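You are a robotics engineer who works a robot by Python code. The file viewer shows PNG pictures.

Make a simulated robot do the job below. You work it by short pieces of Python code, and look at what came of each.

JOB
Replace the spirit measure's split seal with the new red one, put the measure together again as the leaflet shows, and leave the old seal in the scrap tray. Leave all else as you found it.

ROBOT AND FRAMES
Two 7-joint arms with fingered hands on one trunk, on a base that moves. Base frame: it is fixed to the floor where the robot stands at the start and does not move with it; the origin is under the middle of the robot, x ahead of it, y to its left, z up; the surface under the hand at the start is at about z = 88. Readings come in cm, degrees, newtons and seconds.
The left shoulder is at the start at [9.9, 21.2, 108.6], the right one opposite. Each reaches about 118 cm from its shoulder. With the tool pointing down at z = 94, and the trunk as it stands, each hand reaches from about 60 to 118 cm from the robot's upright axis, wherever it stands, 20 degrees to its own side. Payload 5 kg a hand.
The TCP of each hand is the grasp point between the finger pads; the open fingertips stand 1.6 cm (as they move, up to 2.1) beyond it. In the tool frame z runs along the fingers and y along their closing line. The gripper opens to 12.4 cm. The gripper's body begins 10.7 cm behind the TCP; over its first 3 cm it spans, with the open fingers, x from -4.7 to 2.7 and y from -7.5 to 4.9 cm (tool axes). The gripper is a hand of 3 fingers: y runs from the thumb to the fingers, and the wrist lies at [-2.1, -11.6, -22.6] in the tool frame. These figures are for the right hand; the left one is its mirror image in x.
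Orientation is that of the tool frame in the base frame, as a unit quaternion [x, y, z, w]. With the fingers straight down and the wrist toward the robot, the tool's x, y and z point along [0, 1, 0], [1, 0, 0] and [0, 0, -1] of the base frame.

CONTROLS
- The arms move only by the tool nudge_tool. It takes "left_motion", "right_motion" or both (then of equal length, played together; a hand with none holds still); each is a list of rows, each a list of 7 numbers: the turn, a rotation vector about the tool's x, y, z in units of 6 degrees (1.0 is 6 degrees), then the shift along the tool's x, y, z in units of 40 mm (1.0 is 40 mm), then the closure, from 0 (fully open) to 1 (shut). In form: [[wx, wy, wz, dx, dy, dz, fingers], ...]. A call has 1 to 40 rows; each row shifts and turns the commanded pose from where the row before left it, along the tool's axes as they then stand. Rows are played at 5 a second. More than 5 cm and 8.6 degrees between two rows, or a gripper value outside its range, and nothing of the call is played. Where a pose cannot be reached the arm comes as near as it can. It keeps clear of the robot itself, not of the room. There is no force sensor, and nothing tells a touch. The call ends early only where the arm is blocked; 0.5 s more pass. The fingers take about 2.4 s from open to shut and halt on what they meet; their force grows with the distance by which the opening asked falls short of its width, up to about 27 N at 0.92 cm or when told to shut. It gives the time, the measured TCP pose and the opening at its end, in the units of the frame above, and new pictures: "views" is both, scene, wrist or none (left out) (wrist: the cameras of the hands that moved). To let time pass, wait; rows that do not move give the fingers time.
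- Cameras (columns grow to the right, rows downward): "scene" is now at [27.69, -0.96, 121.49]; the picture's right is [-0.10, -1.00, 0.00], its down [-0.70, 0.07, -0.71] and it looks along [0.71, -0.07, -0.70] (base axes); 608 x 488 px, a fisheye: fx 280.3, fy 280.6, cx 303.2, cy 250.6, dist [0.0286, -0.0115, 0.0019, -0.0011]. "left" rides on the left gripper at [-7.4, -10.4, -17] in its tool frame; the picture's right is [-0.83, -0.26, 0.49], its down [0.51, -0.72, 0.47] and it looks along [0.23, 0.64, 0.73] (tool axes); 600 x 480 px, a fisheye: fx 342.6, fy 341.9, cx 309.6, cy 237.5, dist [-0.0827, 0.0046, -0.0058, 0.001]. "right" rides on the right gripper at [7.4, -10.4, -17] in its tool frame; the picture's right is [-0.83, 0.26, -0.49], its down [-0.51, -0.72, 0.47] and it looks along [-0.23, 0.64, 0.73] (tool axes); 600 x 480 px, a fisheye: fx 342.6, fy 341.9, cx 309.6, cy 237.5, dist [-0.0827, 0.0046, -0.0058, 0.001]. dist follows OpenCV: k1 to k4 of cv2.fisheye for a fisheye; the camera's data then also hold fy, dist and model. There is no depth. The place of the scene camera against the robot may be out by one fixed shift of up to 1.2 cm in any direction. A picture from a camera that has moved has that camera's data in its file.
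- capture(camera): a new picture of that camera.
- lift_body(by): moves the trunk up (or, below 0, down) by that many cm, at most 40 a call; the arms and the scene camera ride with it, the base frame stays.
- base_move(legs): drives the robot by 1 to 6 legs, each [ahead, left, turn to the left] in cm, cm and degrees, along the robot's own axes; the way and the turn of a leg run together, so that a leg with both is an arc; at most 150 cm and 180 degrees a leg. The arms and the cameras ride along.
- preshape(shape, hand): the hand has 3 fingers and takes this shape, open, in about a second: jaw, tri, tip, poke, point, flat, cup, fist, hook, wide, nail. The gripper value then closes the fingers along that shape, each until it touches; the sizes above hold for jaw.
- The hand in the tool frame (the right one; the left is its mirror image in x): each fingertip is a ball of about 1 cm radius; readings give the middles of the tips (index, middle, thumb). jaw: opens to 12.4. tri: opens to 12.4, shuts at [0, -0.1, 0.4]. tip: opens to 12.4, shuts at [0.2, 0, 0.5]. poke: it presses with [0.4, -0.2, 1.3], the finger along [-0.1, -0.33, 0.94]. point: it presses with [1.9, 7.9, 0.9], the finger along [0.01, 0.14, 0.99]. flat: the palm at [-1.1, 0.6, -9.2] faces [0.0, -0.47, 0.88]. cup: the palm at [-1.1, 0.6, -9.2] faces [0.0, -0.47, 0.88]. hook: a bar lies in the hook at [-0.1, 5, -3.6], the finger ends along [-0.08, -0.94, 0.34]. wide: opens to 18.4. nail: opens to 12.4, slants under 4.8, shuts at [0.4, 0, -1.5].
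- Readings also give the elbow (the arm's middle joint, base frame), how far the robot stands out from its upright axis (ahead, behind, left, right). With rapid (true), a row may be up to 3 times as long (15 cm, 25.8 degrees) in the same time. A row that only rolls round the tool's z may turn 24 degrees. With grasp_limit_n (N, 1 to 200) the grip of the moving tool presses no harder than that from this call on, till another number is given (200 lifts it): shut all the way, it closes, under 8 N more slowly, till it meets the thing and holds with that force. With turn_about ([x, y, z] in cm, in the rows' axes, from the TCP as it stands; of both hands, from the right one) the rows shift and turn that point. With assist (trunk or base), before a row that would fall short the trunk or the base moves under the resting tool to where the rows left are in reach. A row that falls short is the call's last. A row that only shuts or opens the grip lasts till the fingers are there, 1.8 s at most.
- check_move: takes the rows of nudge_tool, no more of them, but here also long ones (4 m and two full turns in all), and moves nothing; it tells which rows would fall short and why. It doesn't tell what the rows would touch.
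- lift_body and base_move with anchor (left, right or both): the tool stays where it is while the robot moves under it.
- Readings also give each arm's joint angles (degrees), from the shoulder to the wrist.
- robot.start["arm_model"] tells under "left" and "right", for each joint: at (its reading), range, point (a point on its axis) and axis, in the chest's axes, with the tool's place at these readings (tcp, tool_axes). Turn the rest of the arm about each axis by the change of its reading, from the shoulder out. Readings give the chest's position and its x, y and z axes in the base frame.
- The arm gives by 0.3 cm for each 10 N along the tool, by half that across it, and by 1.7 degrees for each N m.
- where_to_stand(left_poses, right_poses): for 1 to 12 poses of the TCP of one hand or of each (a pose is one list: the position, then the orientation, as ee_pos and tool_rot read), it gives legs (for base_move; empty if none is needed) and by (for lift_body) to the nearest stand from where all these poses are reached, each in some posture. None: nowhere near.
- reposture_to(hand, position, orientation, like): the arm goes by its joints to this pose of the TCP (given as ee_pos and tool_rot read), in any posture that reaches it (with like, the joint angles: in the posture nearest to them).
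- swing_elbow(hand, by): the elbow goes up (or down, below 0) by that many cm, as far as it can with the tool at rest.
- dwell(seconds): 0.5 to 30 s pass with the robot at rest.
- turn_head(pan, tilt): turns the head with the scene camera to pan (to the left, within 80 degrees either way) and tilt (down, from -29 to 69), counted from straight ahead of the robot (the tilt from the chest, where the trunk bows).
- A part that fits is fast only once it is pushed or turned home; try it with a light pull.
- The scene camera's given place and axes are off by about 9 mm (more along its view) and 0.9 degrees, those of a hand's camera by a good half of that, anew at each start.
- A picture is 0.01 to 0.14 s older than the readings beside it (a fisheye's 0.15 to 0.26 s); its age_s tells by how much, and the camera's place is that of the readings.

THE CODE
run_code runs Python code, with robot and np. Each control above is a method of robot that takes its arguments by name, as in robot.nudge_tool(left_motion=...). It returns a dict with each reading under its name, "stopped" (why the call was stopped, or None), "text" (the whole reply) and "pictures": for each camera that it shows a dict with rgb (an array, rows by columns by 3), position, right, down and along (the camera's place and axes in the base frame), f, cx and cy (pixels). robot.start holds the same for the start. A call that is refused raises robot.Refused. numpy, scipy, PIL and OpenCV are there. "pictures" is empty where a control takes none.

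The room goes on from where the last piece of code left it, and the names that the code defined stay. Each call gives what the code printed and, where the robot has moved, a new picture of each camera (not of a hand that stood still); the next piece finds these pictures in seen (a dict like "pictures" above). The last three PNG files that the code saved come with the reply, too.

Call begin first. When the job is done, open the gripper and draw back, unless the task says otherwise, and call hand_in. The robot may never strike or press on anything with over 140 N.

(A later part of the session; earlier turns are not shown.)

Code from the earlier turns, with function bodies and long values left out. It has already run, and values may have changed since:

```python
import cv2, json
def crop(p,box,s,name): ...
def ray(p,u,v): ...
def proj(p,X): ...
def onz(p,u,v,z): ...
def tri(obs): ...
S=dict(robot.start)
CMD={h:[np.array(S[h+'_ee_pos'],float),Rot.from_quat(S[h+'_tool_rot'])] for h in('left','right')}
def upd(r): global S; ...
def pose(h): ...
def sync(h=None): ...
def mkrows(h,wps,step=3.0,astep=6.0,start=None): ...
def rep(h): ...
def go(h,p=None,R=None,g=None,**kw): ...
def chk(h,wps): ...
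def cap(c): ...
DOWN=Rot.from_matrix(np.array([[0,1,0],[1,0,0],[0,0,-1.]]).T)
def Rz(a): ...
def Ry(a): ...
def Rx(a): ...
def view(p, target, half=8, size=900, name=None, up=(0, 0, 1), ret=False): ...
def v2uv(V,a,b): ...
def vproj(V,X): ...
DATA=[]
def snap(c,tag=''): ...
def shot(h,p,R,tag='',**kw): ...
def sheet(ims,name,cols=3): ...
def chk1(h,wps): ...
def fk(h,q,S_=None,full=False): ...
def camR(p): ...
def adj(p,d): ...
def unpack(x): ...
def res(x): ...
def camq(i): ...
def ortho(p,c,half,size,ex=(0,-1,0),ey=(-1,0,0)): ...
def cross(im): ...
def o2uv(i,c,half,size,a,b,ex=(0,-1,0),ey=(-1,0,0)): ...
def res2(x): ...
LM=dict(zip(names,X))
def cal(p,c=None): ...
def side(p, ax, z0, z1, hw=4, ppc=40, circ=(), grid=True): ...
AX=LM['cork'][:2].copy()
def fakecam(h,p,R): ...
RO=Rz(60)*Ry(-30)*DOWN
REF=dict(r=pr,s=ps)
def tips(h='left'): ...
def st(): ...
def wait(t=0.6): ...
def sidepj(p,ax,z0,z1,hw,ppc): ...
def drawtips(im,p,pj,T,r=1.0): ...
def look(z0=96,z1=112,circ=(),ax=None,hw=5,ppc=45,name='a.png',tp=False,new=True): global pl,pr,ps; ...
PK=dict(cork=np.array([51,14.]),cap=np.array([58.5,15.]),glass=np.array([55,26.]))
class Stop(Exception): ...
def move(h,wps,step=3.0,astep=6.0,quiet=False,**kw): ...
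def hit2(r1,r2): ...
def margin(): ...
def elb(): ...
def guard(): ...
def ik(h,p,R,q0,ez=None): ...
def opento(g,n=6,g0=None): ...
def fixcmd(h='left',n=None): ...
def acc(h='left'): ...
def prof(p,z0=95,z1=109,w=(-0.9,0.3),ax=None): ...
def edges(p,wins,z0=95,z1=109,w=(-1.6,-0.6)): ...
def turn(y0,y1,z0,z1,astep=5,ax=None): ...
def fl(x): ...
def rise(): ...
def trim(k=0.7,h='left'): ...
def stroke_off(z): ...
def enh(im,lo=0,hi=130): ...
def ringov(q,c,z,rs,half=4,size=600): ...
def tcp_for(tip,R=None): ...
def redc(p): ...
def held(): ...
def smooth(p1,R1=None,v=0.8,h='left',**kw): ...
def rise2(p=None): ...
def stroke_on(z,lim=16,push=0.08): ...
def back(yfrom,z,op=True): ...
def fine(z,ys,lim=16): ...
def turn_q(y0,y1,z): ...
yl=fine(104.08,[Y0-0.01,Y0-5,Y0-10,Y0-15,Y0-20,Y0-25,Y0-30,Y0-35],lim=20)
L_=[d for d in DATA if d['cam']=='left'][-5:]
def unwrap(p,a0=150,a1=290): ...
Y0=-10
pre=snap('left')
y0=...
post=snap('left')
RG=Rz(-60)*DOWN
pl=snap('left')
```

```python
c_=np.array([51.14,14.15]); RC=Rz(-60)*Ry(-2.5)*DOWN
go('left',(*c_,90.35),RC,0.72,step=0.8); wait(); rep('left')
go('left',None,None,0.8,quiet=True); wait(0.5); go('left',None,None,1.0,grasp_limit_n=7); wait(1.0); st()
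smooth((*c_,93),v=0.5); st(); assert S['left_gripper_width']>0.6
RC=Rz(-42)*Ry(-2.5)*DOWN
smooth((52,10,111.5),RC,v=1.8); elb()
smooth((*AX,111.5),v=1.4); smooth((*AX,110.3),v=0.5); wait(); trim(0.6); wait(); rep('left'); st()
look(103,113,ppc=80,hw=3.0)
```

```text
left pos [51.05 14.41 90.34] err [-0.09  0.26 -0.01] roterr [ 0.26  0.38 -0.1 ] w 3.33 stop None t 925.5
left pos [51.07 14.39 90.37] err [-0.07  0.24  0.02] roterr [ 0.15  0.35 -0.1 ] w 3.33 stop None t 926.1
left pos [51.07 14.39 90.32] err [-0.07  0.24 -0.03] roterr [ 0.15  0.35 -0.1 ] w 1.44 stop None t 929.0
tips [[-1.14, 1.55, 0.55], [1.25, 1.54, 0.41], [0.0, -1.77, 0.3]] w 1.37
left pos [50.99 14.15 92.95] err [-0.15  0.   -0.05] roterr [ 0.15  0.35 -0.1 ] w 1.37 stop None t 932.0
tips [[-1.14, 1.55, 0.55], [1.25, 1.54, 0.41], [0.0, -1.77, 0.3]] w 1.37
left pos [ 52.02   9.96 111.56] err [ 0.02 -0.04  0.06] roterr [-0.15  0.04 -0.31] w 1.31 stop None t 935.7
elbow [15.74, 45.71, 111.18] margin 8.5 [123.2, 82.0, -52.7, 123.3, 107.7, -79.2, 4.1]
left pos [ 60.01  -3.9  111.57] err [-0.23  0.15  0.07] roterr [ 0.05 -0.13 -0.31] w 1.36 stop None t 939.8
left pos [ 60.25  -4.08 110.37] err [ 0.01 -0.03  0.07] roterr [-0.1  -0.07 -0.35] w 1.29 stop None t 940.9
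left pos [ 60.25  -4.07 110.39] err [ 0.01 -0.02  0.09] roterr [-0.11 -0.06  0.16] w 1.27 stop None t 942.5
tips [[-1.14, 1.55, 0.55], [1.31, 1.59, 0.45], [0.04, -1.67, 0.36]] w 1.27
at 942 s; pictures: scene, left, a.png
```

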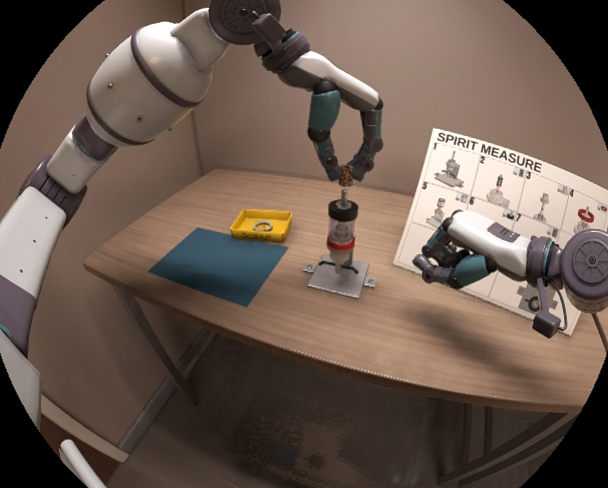

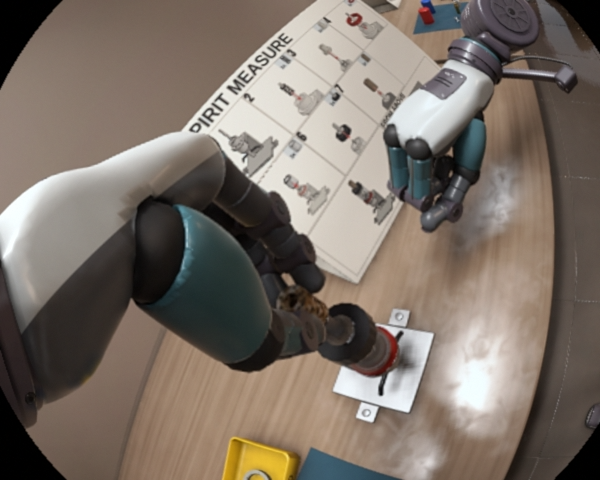

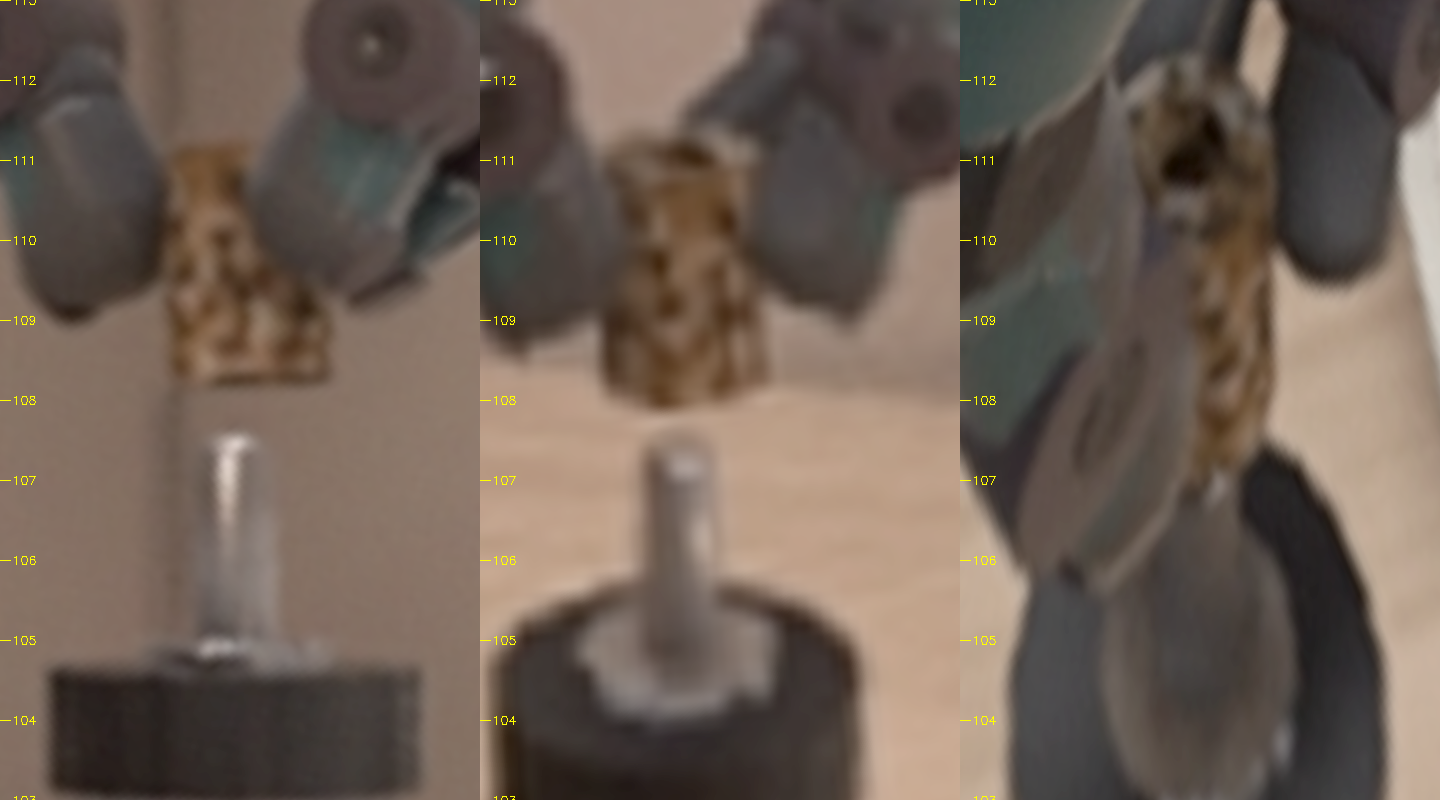

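```python
c_=AX+[-0.2,-0.01]
go('left',(*c_,109.95),step=0.2); wait(); rep('left')
look(103,113,ppc=80,hw=3.0)
```

```text
left pos [ 59.91  -4.03 109.85] err [-0.13  0.03 -0.1 ] roterr [-0.11 -0.06  0.16] w 1.27 stop None t 943.3
left pos [ 59.92  -4.02 109.86] err [-0.12  0.04 -0.09] roterr [-0.   -0.01  0.16] w 1.27 stop None t 943.9
at 944 s; pictures: scene, left, a.png
```

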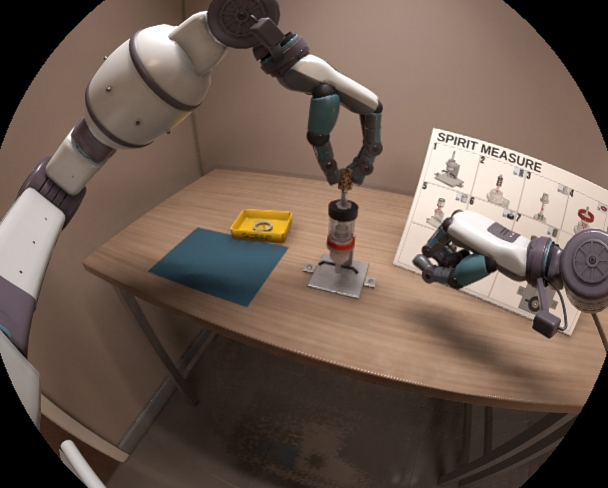

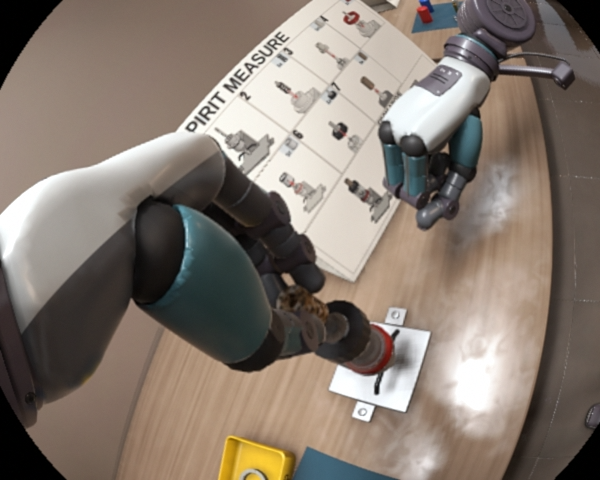

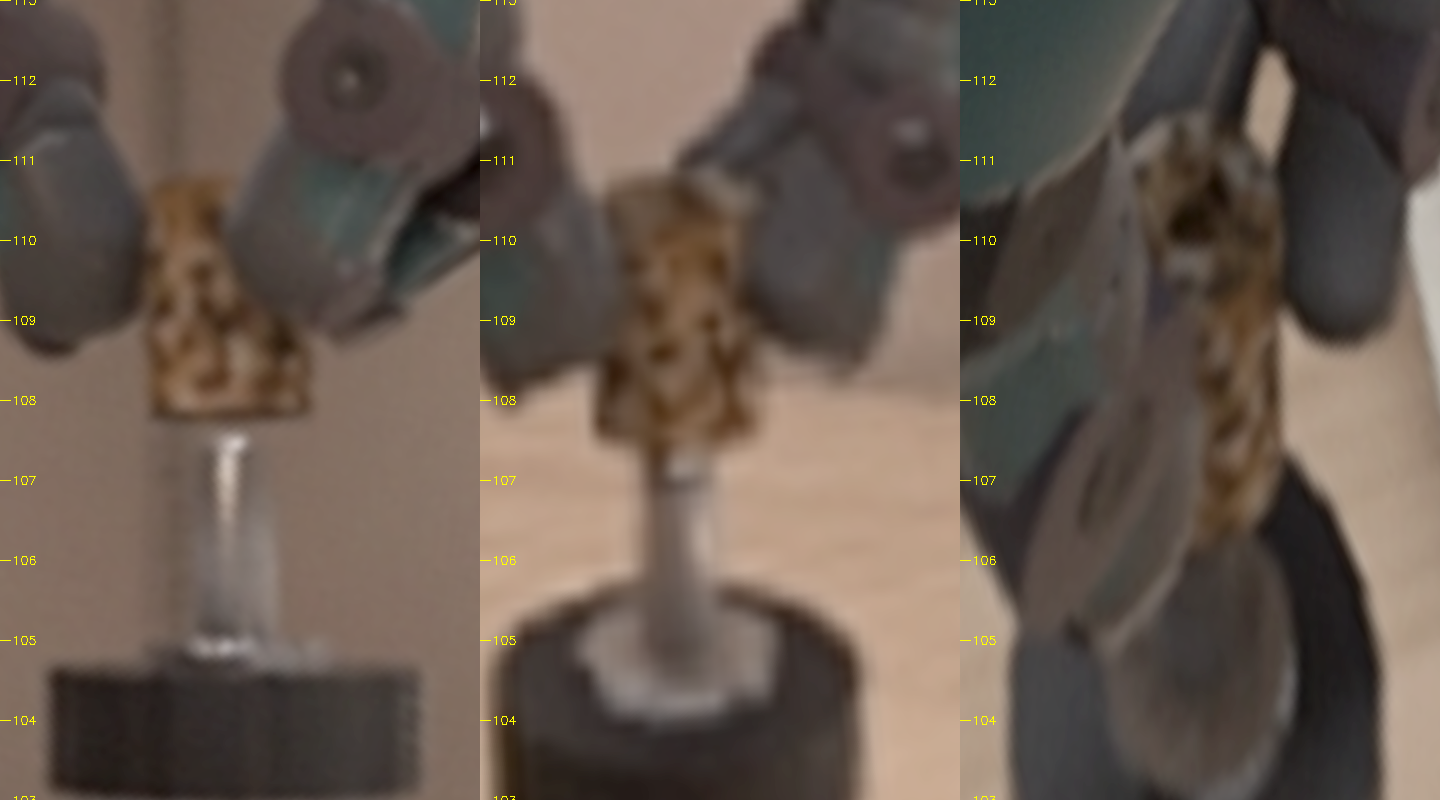

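```python
c_=c_+[0.03,-0.03]
go('left',(*c_,109.05),step=0.1); wait(); rep('left'); st()
look(103,113,ppc=70,hw=3.0)
```

```text
left pos [ 60.14  -4.03 109.17] err [0.07 0.06 0.12] roterr [-0.   -0.02  0.05] w 1.27 stop None t 946.2
left pos [ 60.15  -4.02 109.16] err [0.08 0.07 0.11] roterr [-0.15  0.04  0.15] w 1.27 stop None t 946.8
tips [[-1.14, 1.55, 0.55], [1.31, 1.59, 0.45], [0.04, -1.67, 0.36]] w 1.27
at 947 s; pictures: scene, left, a.png
```

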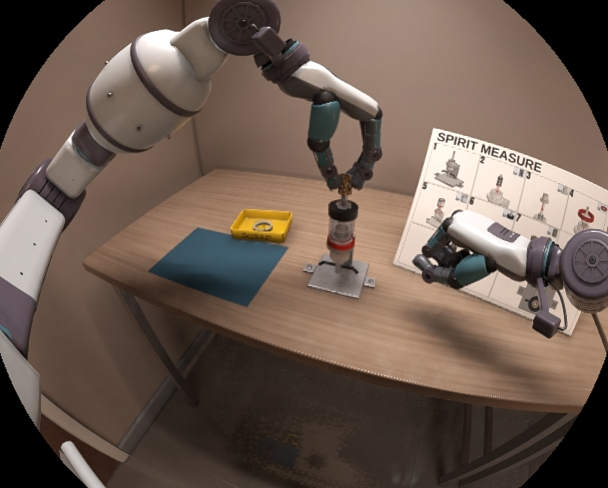

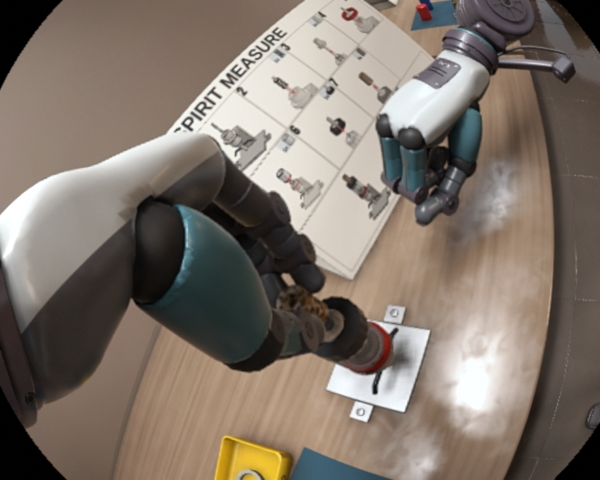

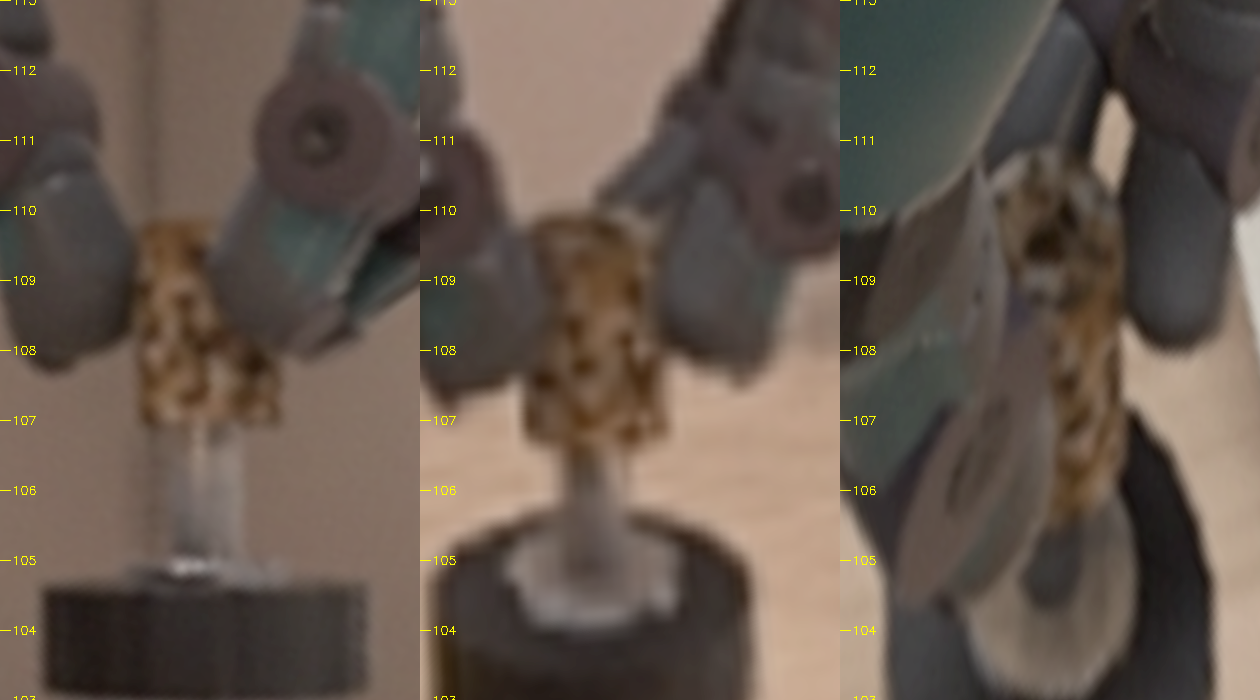

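```python
go('left',(*c_,107.5),step=0.2,grasp_limit_n=15); wait(); go('left',(*c_,107.05),step=0.1); wait(); rep('left'); a_=snap('right')
go('left',(*c_,106.7),step=0.1); wait(); rep('left'); st(); b_=snap('right')
go('left',(*c_,107.0),step=0.15,quiet=True); opento(0.62,6); wait()
go('left',(*AX,114),step=1.2); wait(); d_=snap('right')
sheet([side(cal(d),AX,95.5,109,3,65) for d in (REF['r'],a_,b_,d_)],'a.png',4)
```

```text
left pos [ 60.01  -4.02 107.47] err [-0.06  0.07 -0.03] roterr [-0.15  0.04  0.15] w 1.22 stop None t 948.6
left pos [ 60.    -4.17 107.09] err [-0.07 -0.08  0.04] roterr [-0.15  0.04  0.15] w 1.16 stop None t 950.4
left pos [ 60.    -4.18 107.09] err [-0.07 -0.09  0.04] roterr [-0.15  0.04  0.15] w 1.16 stop None t 951.0
left pos [ 60.12  -4.08 107.02] err [0.05 0.01 0.32] roterr [-0.17 -0.21  0.16] w 1.16 stop None t 952.1
left pos [ 60.12  -4.07 107.02] err [0.05 0.02 0.32] roterr [-0.17 -0.21  0.16] w 1.11 stop None t 952.7
tips [[-1.27, 1.42, 0.49], [1.22, 1.5, 0.42], [-0.01, -1.62, 0.37]] w 1.11
left pos [ 60.02  -4.   114.1 ] err [-0.22  0.05  0.1 ] roterr [-0.16  0.05  0.31] w 4.59 stop None t 958.6
at 959 s; pictures: scene, left, a.png
```

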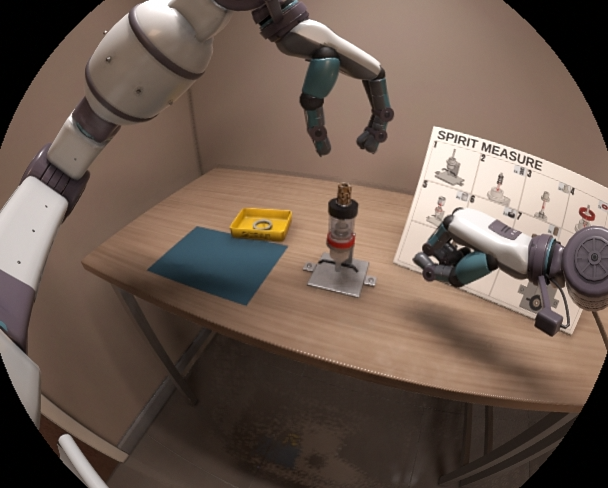

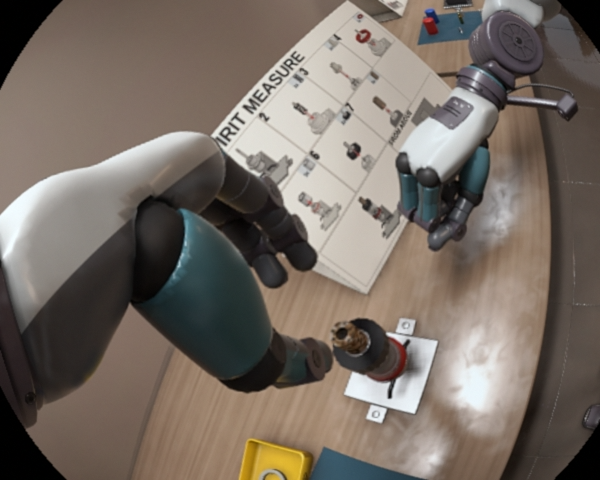

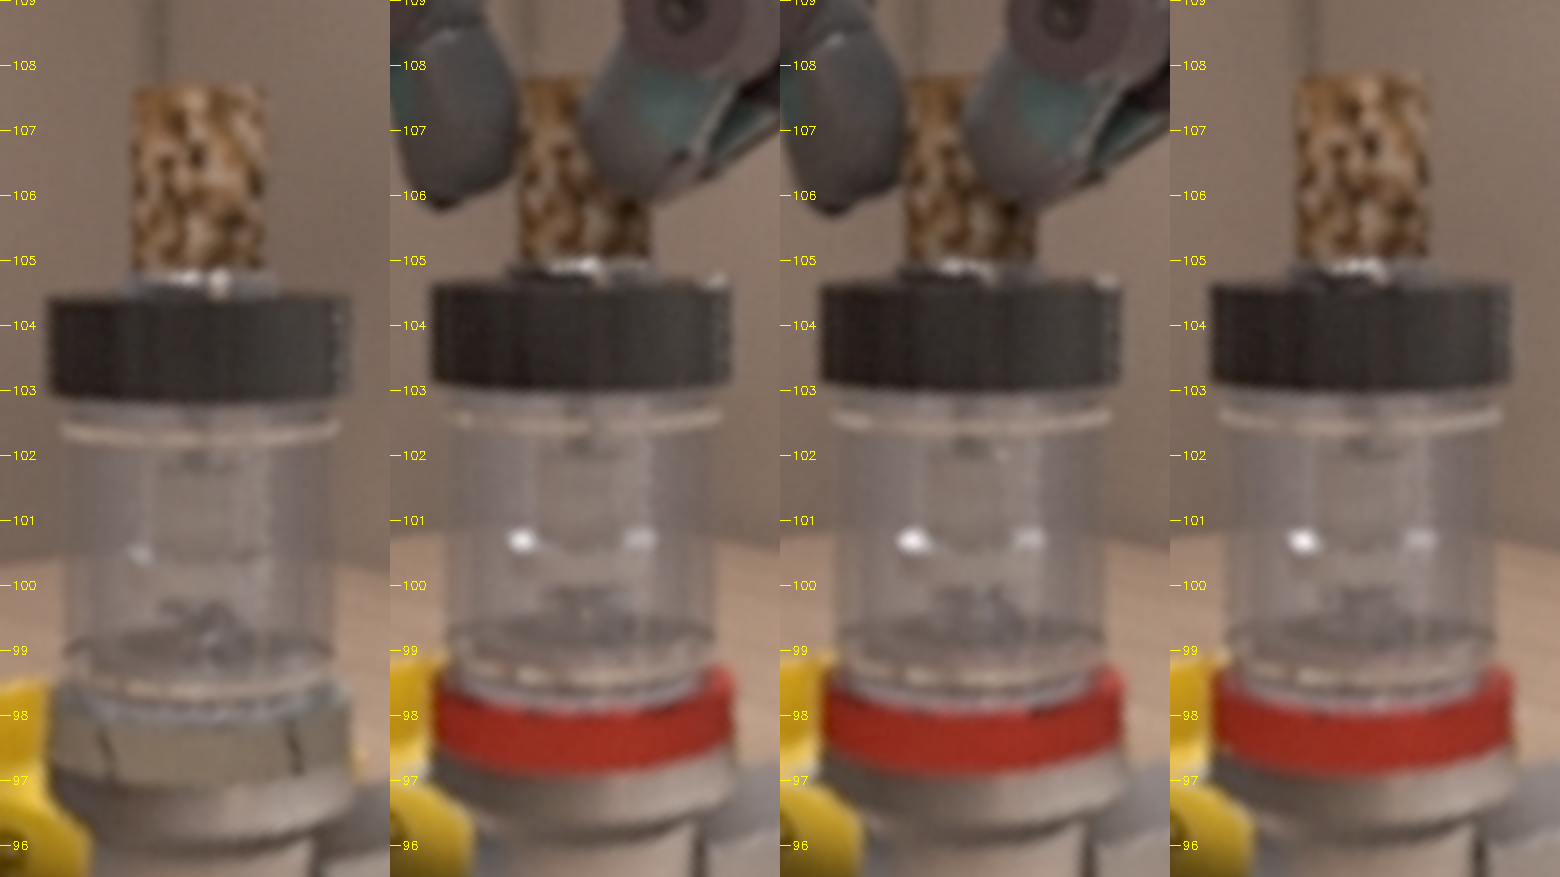

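```python
go('left',(62,12,118),Rz(-45)*DOWN,0.0,step=2); elb()
sync('right')
w=[((57,-27,103),RO),((54,-36,110),Rz(40)*Ry(-15)*DOWN)]
print(chk1('right',w)); move('right',w,step=1.5)
upd(robot.preshape(shape='jaw',hand='right')); upd(robot.preshape(shape='jaw',hand='left')); wait(1.0)
print(S['left_gripper_width'],S['right_gripper_width'])
ps=snap('scene');pl=snap('left');pr=snap('right')
def marks(p):
    q=cal(p);im=cv2.resize(p['rgb'],None,fx=1.5,fy=1.5)
    pts=[LM[n] for n in ['lBL','lTL','m1','m2','m3','m4','FL','FR','cork']]+[(61.7,23.5,91),(71.6,27.4,91),(75.1,14.4,91),(65.6,10.5,91)]
    for u,v in proj(q,np.array(pts)): cv2.circle(im,(int(u*1.5),int(v*1.5)),4,(0,255,0),1)
    return im
sheet([marks(pl),marks(pr)],'a.png',2)
view(cal(ps),(60,6,96),17,900,'b.png')
```

```text
left pos [ 61.92  11.94 118.24] err [-0.08 -0.06  0.24] roterr [-0.11 -0.04  0.03] w 11.81 stop None t 961.4
elbow [27.56, 41.47, 112.11] margin 14.5 [129.5, 66.6, -52.4, 102.7, 104.5, -92.3, -2.7]
every row is in reach
right pos [ 54.1  -35.95 110.01] err [0.1  0.05 0.01] roterr [-0.14  0.07  0.12] w 0.0 stop None t 965.1
11.8 11.52
at 969 s; pictures: scene, right, left, a.png, b.png
```

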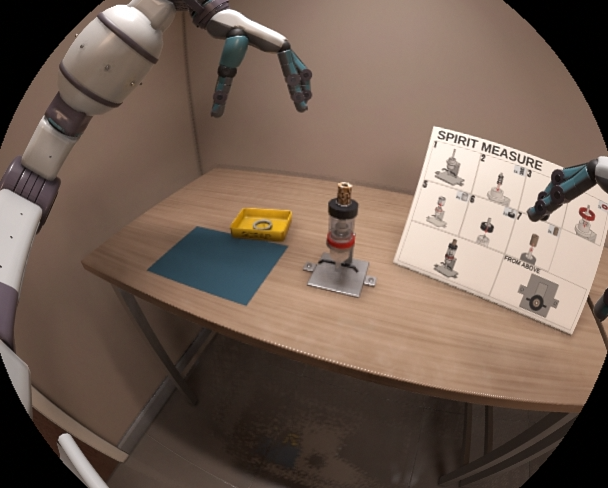

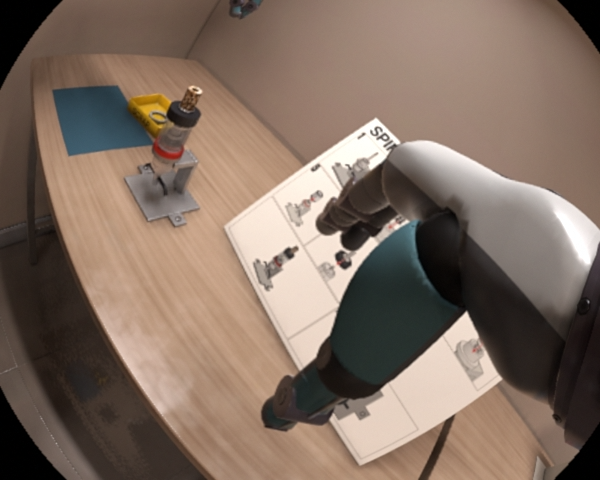

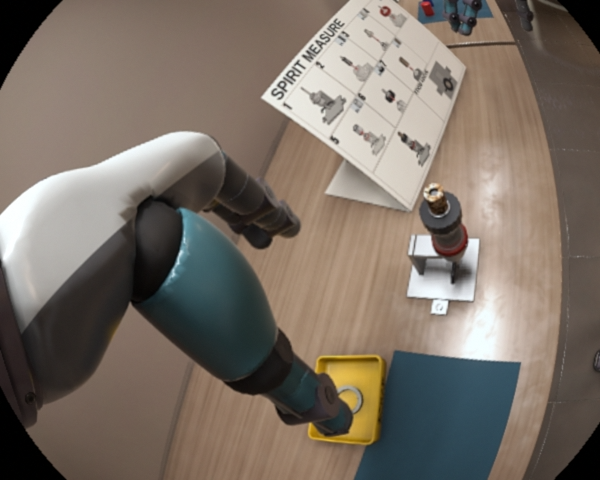

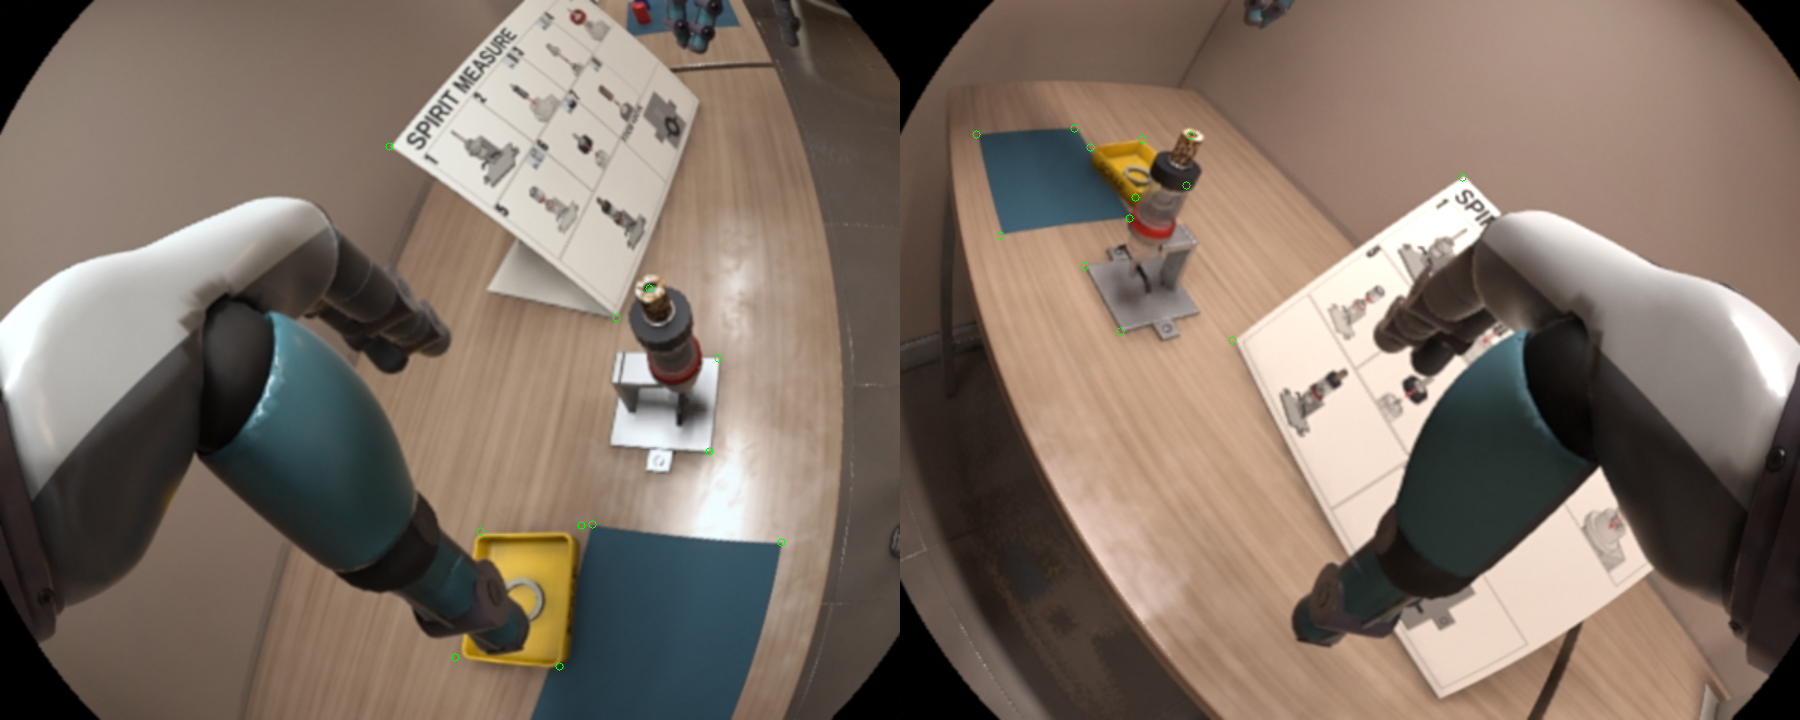

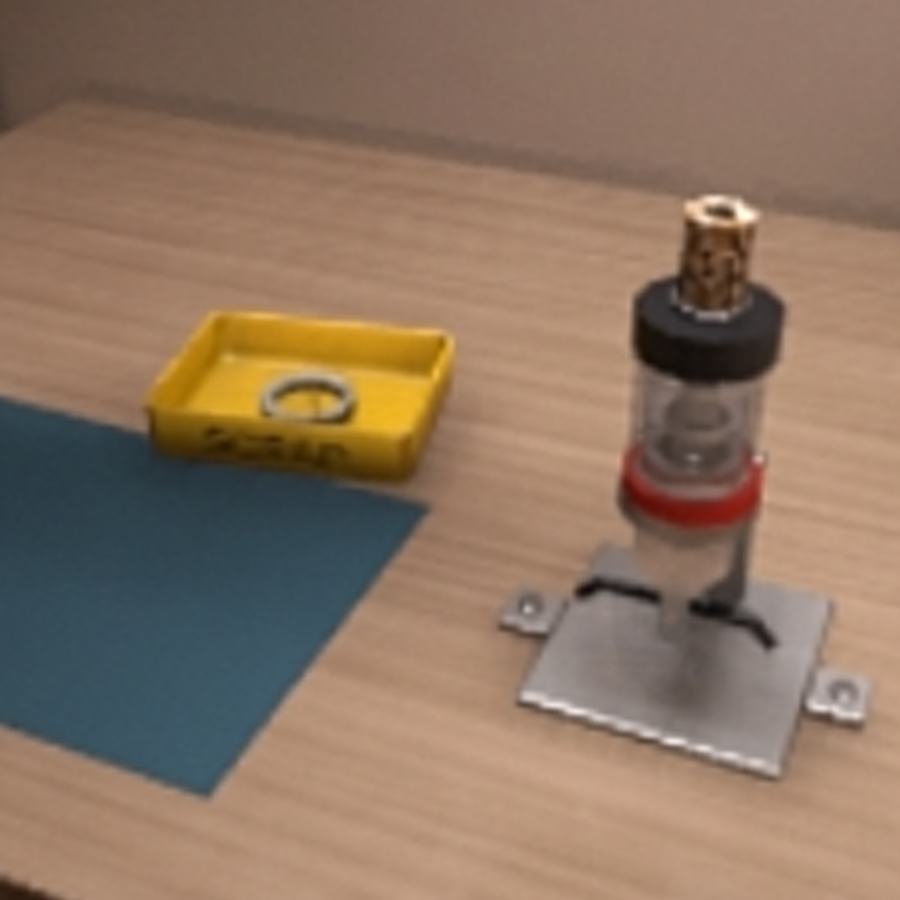

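Request:
hand_in()

```text
Handed in.
```

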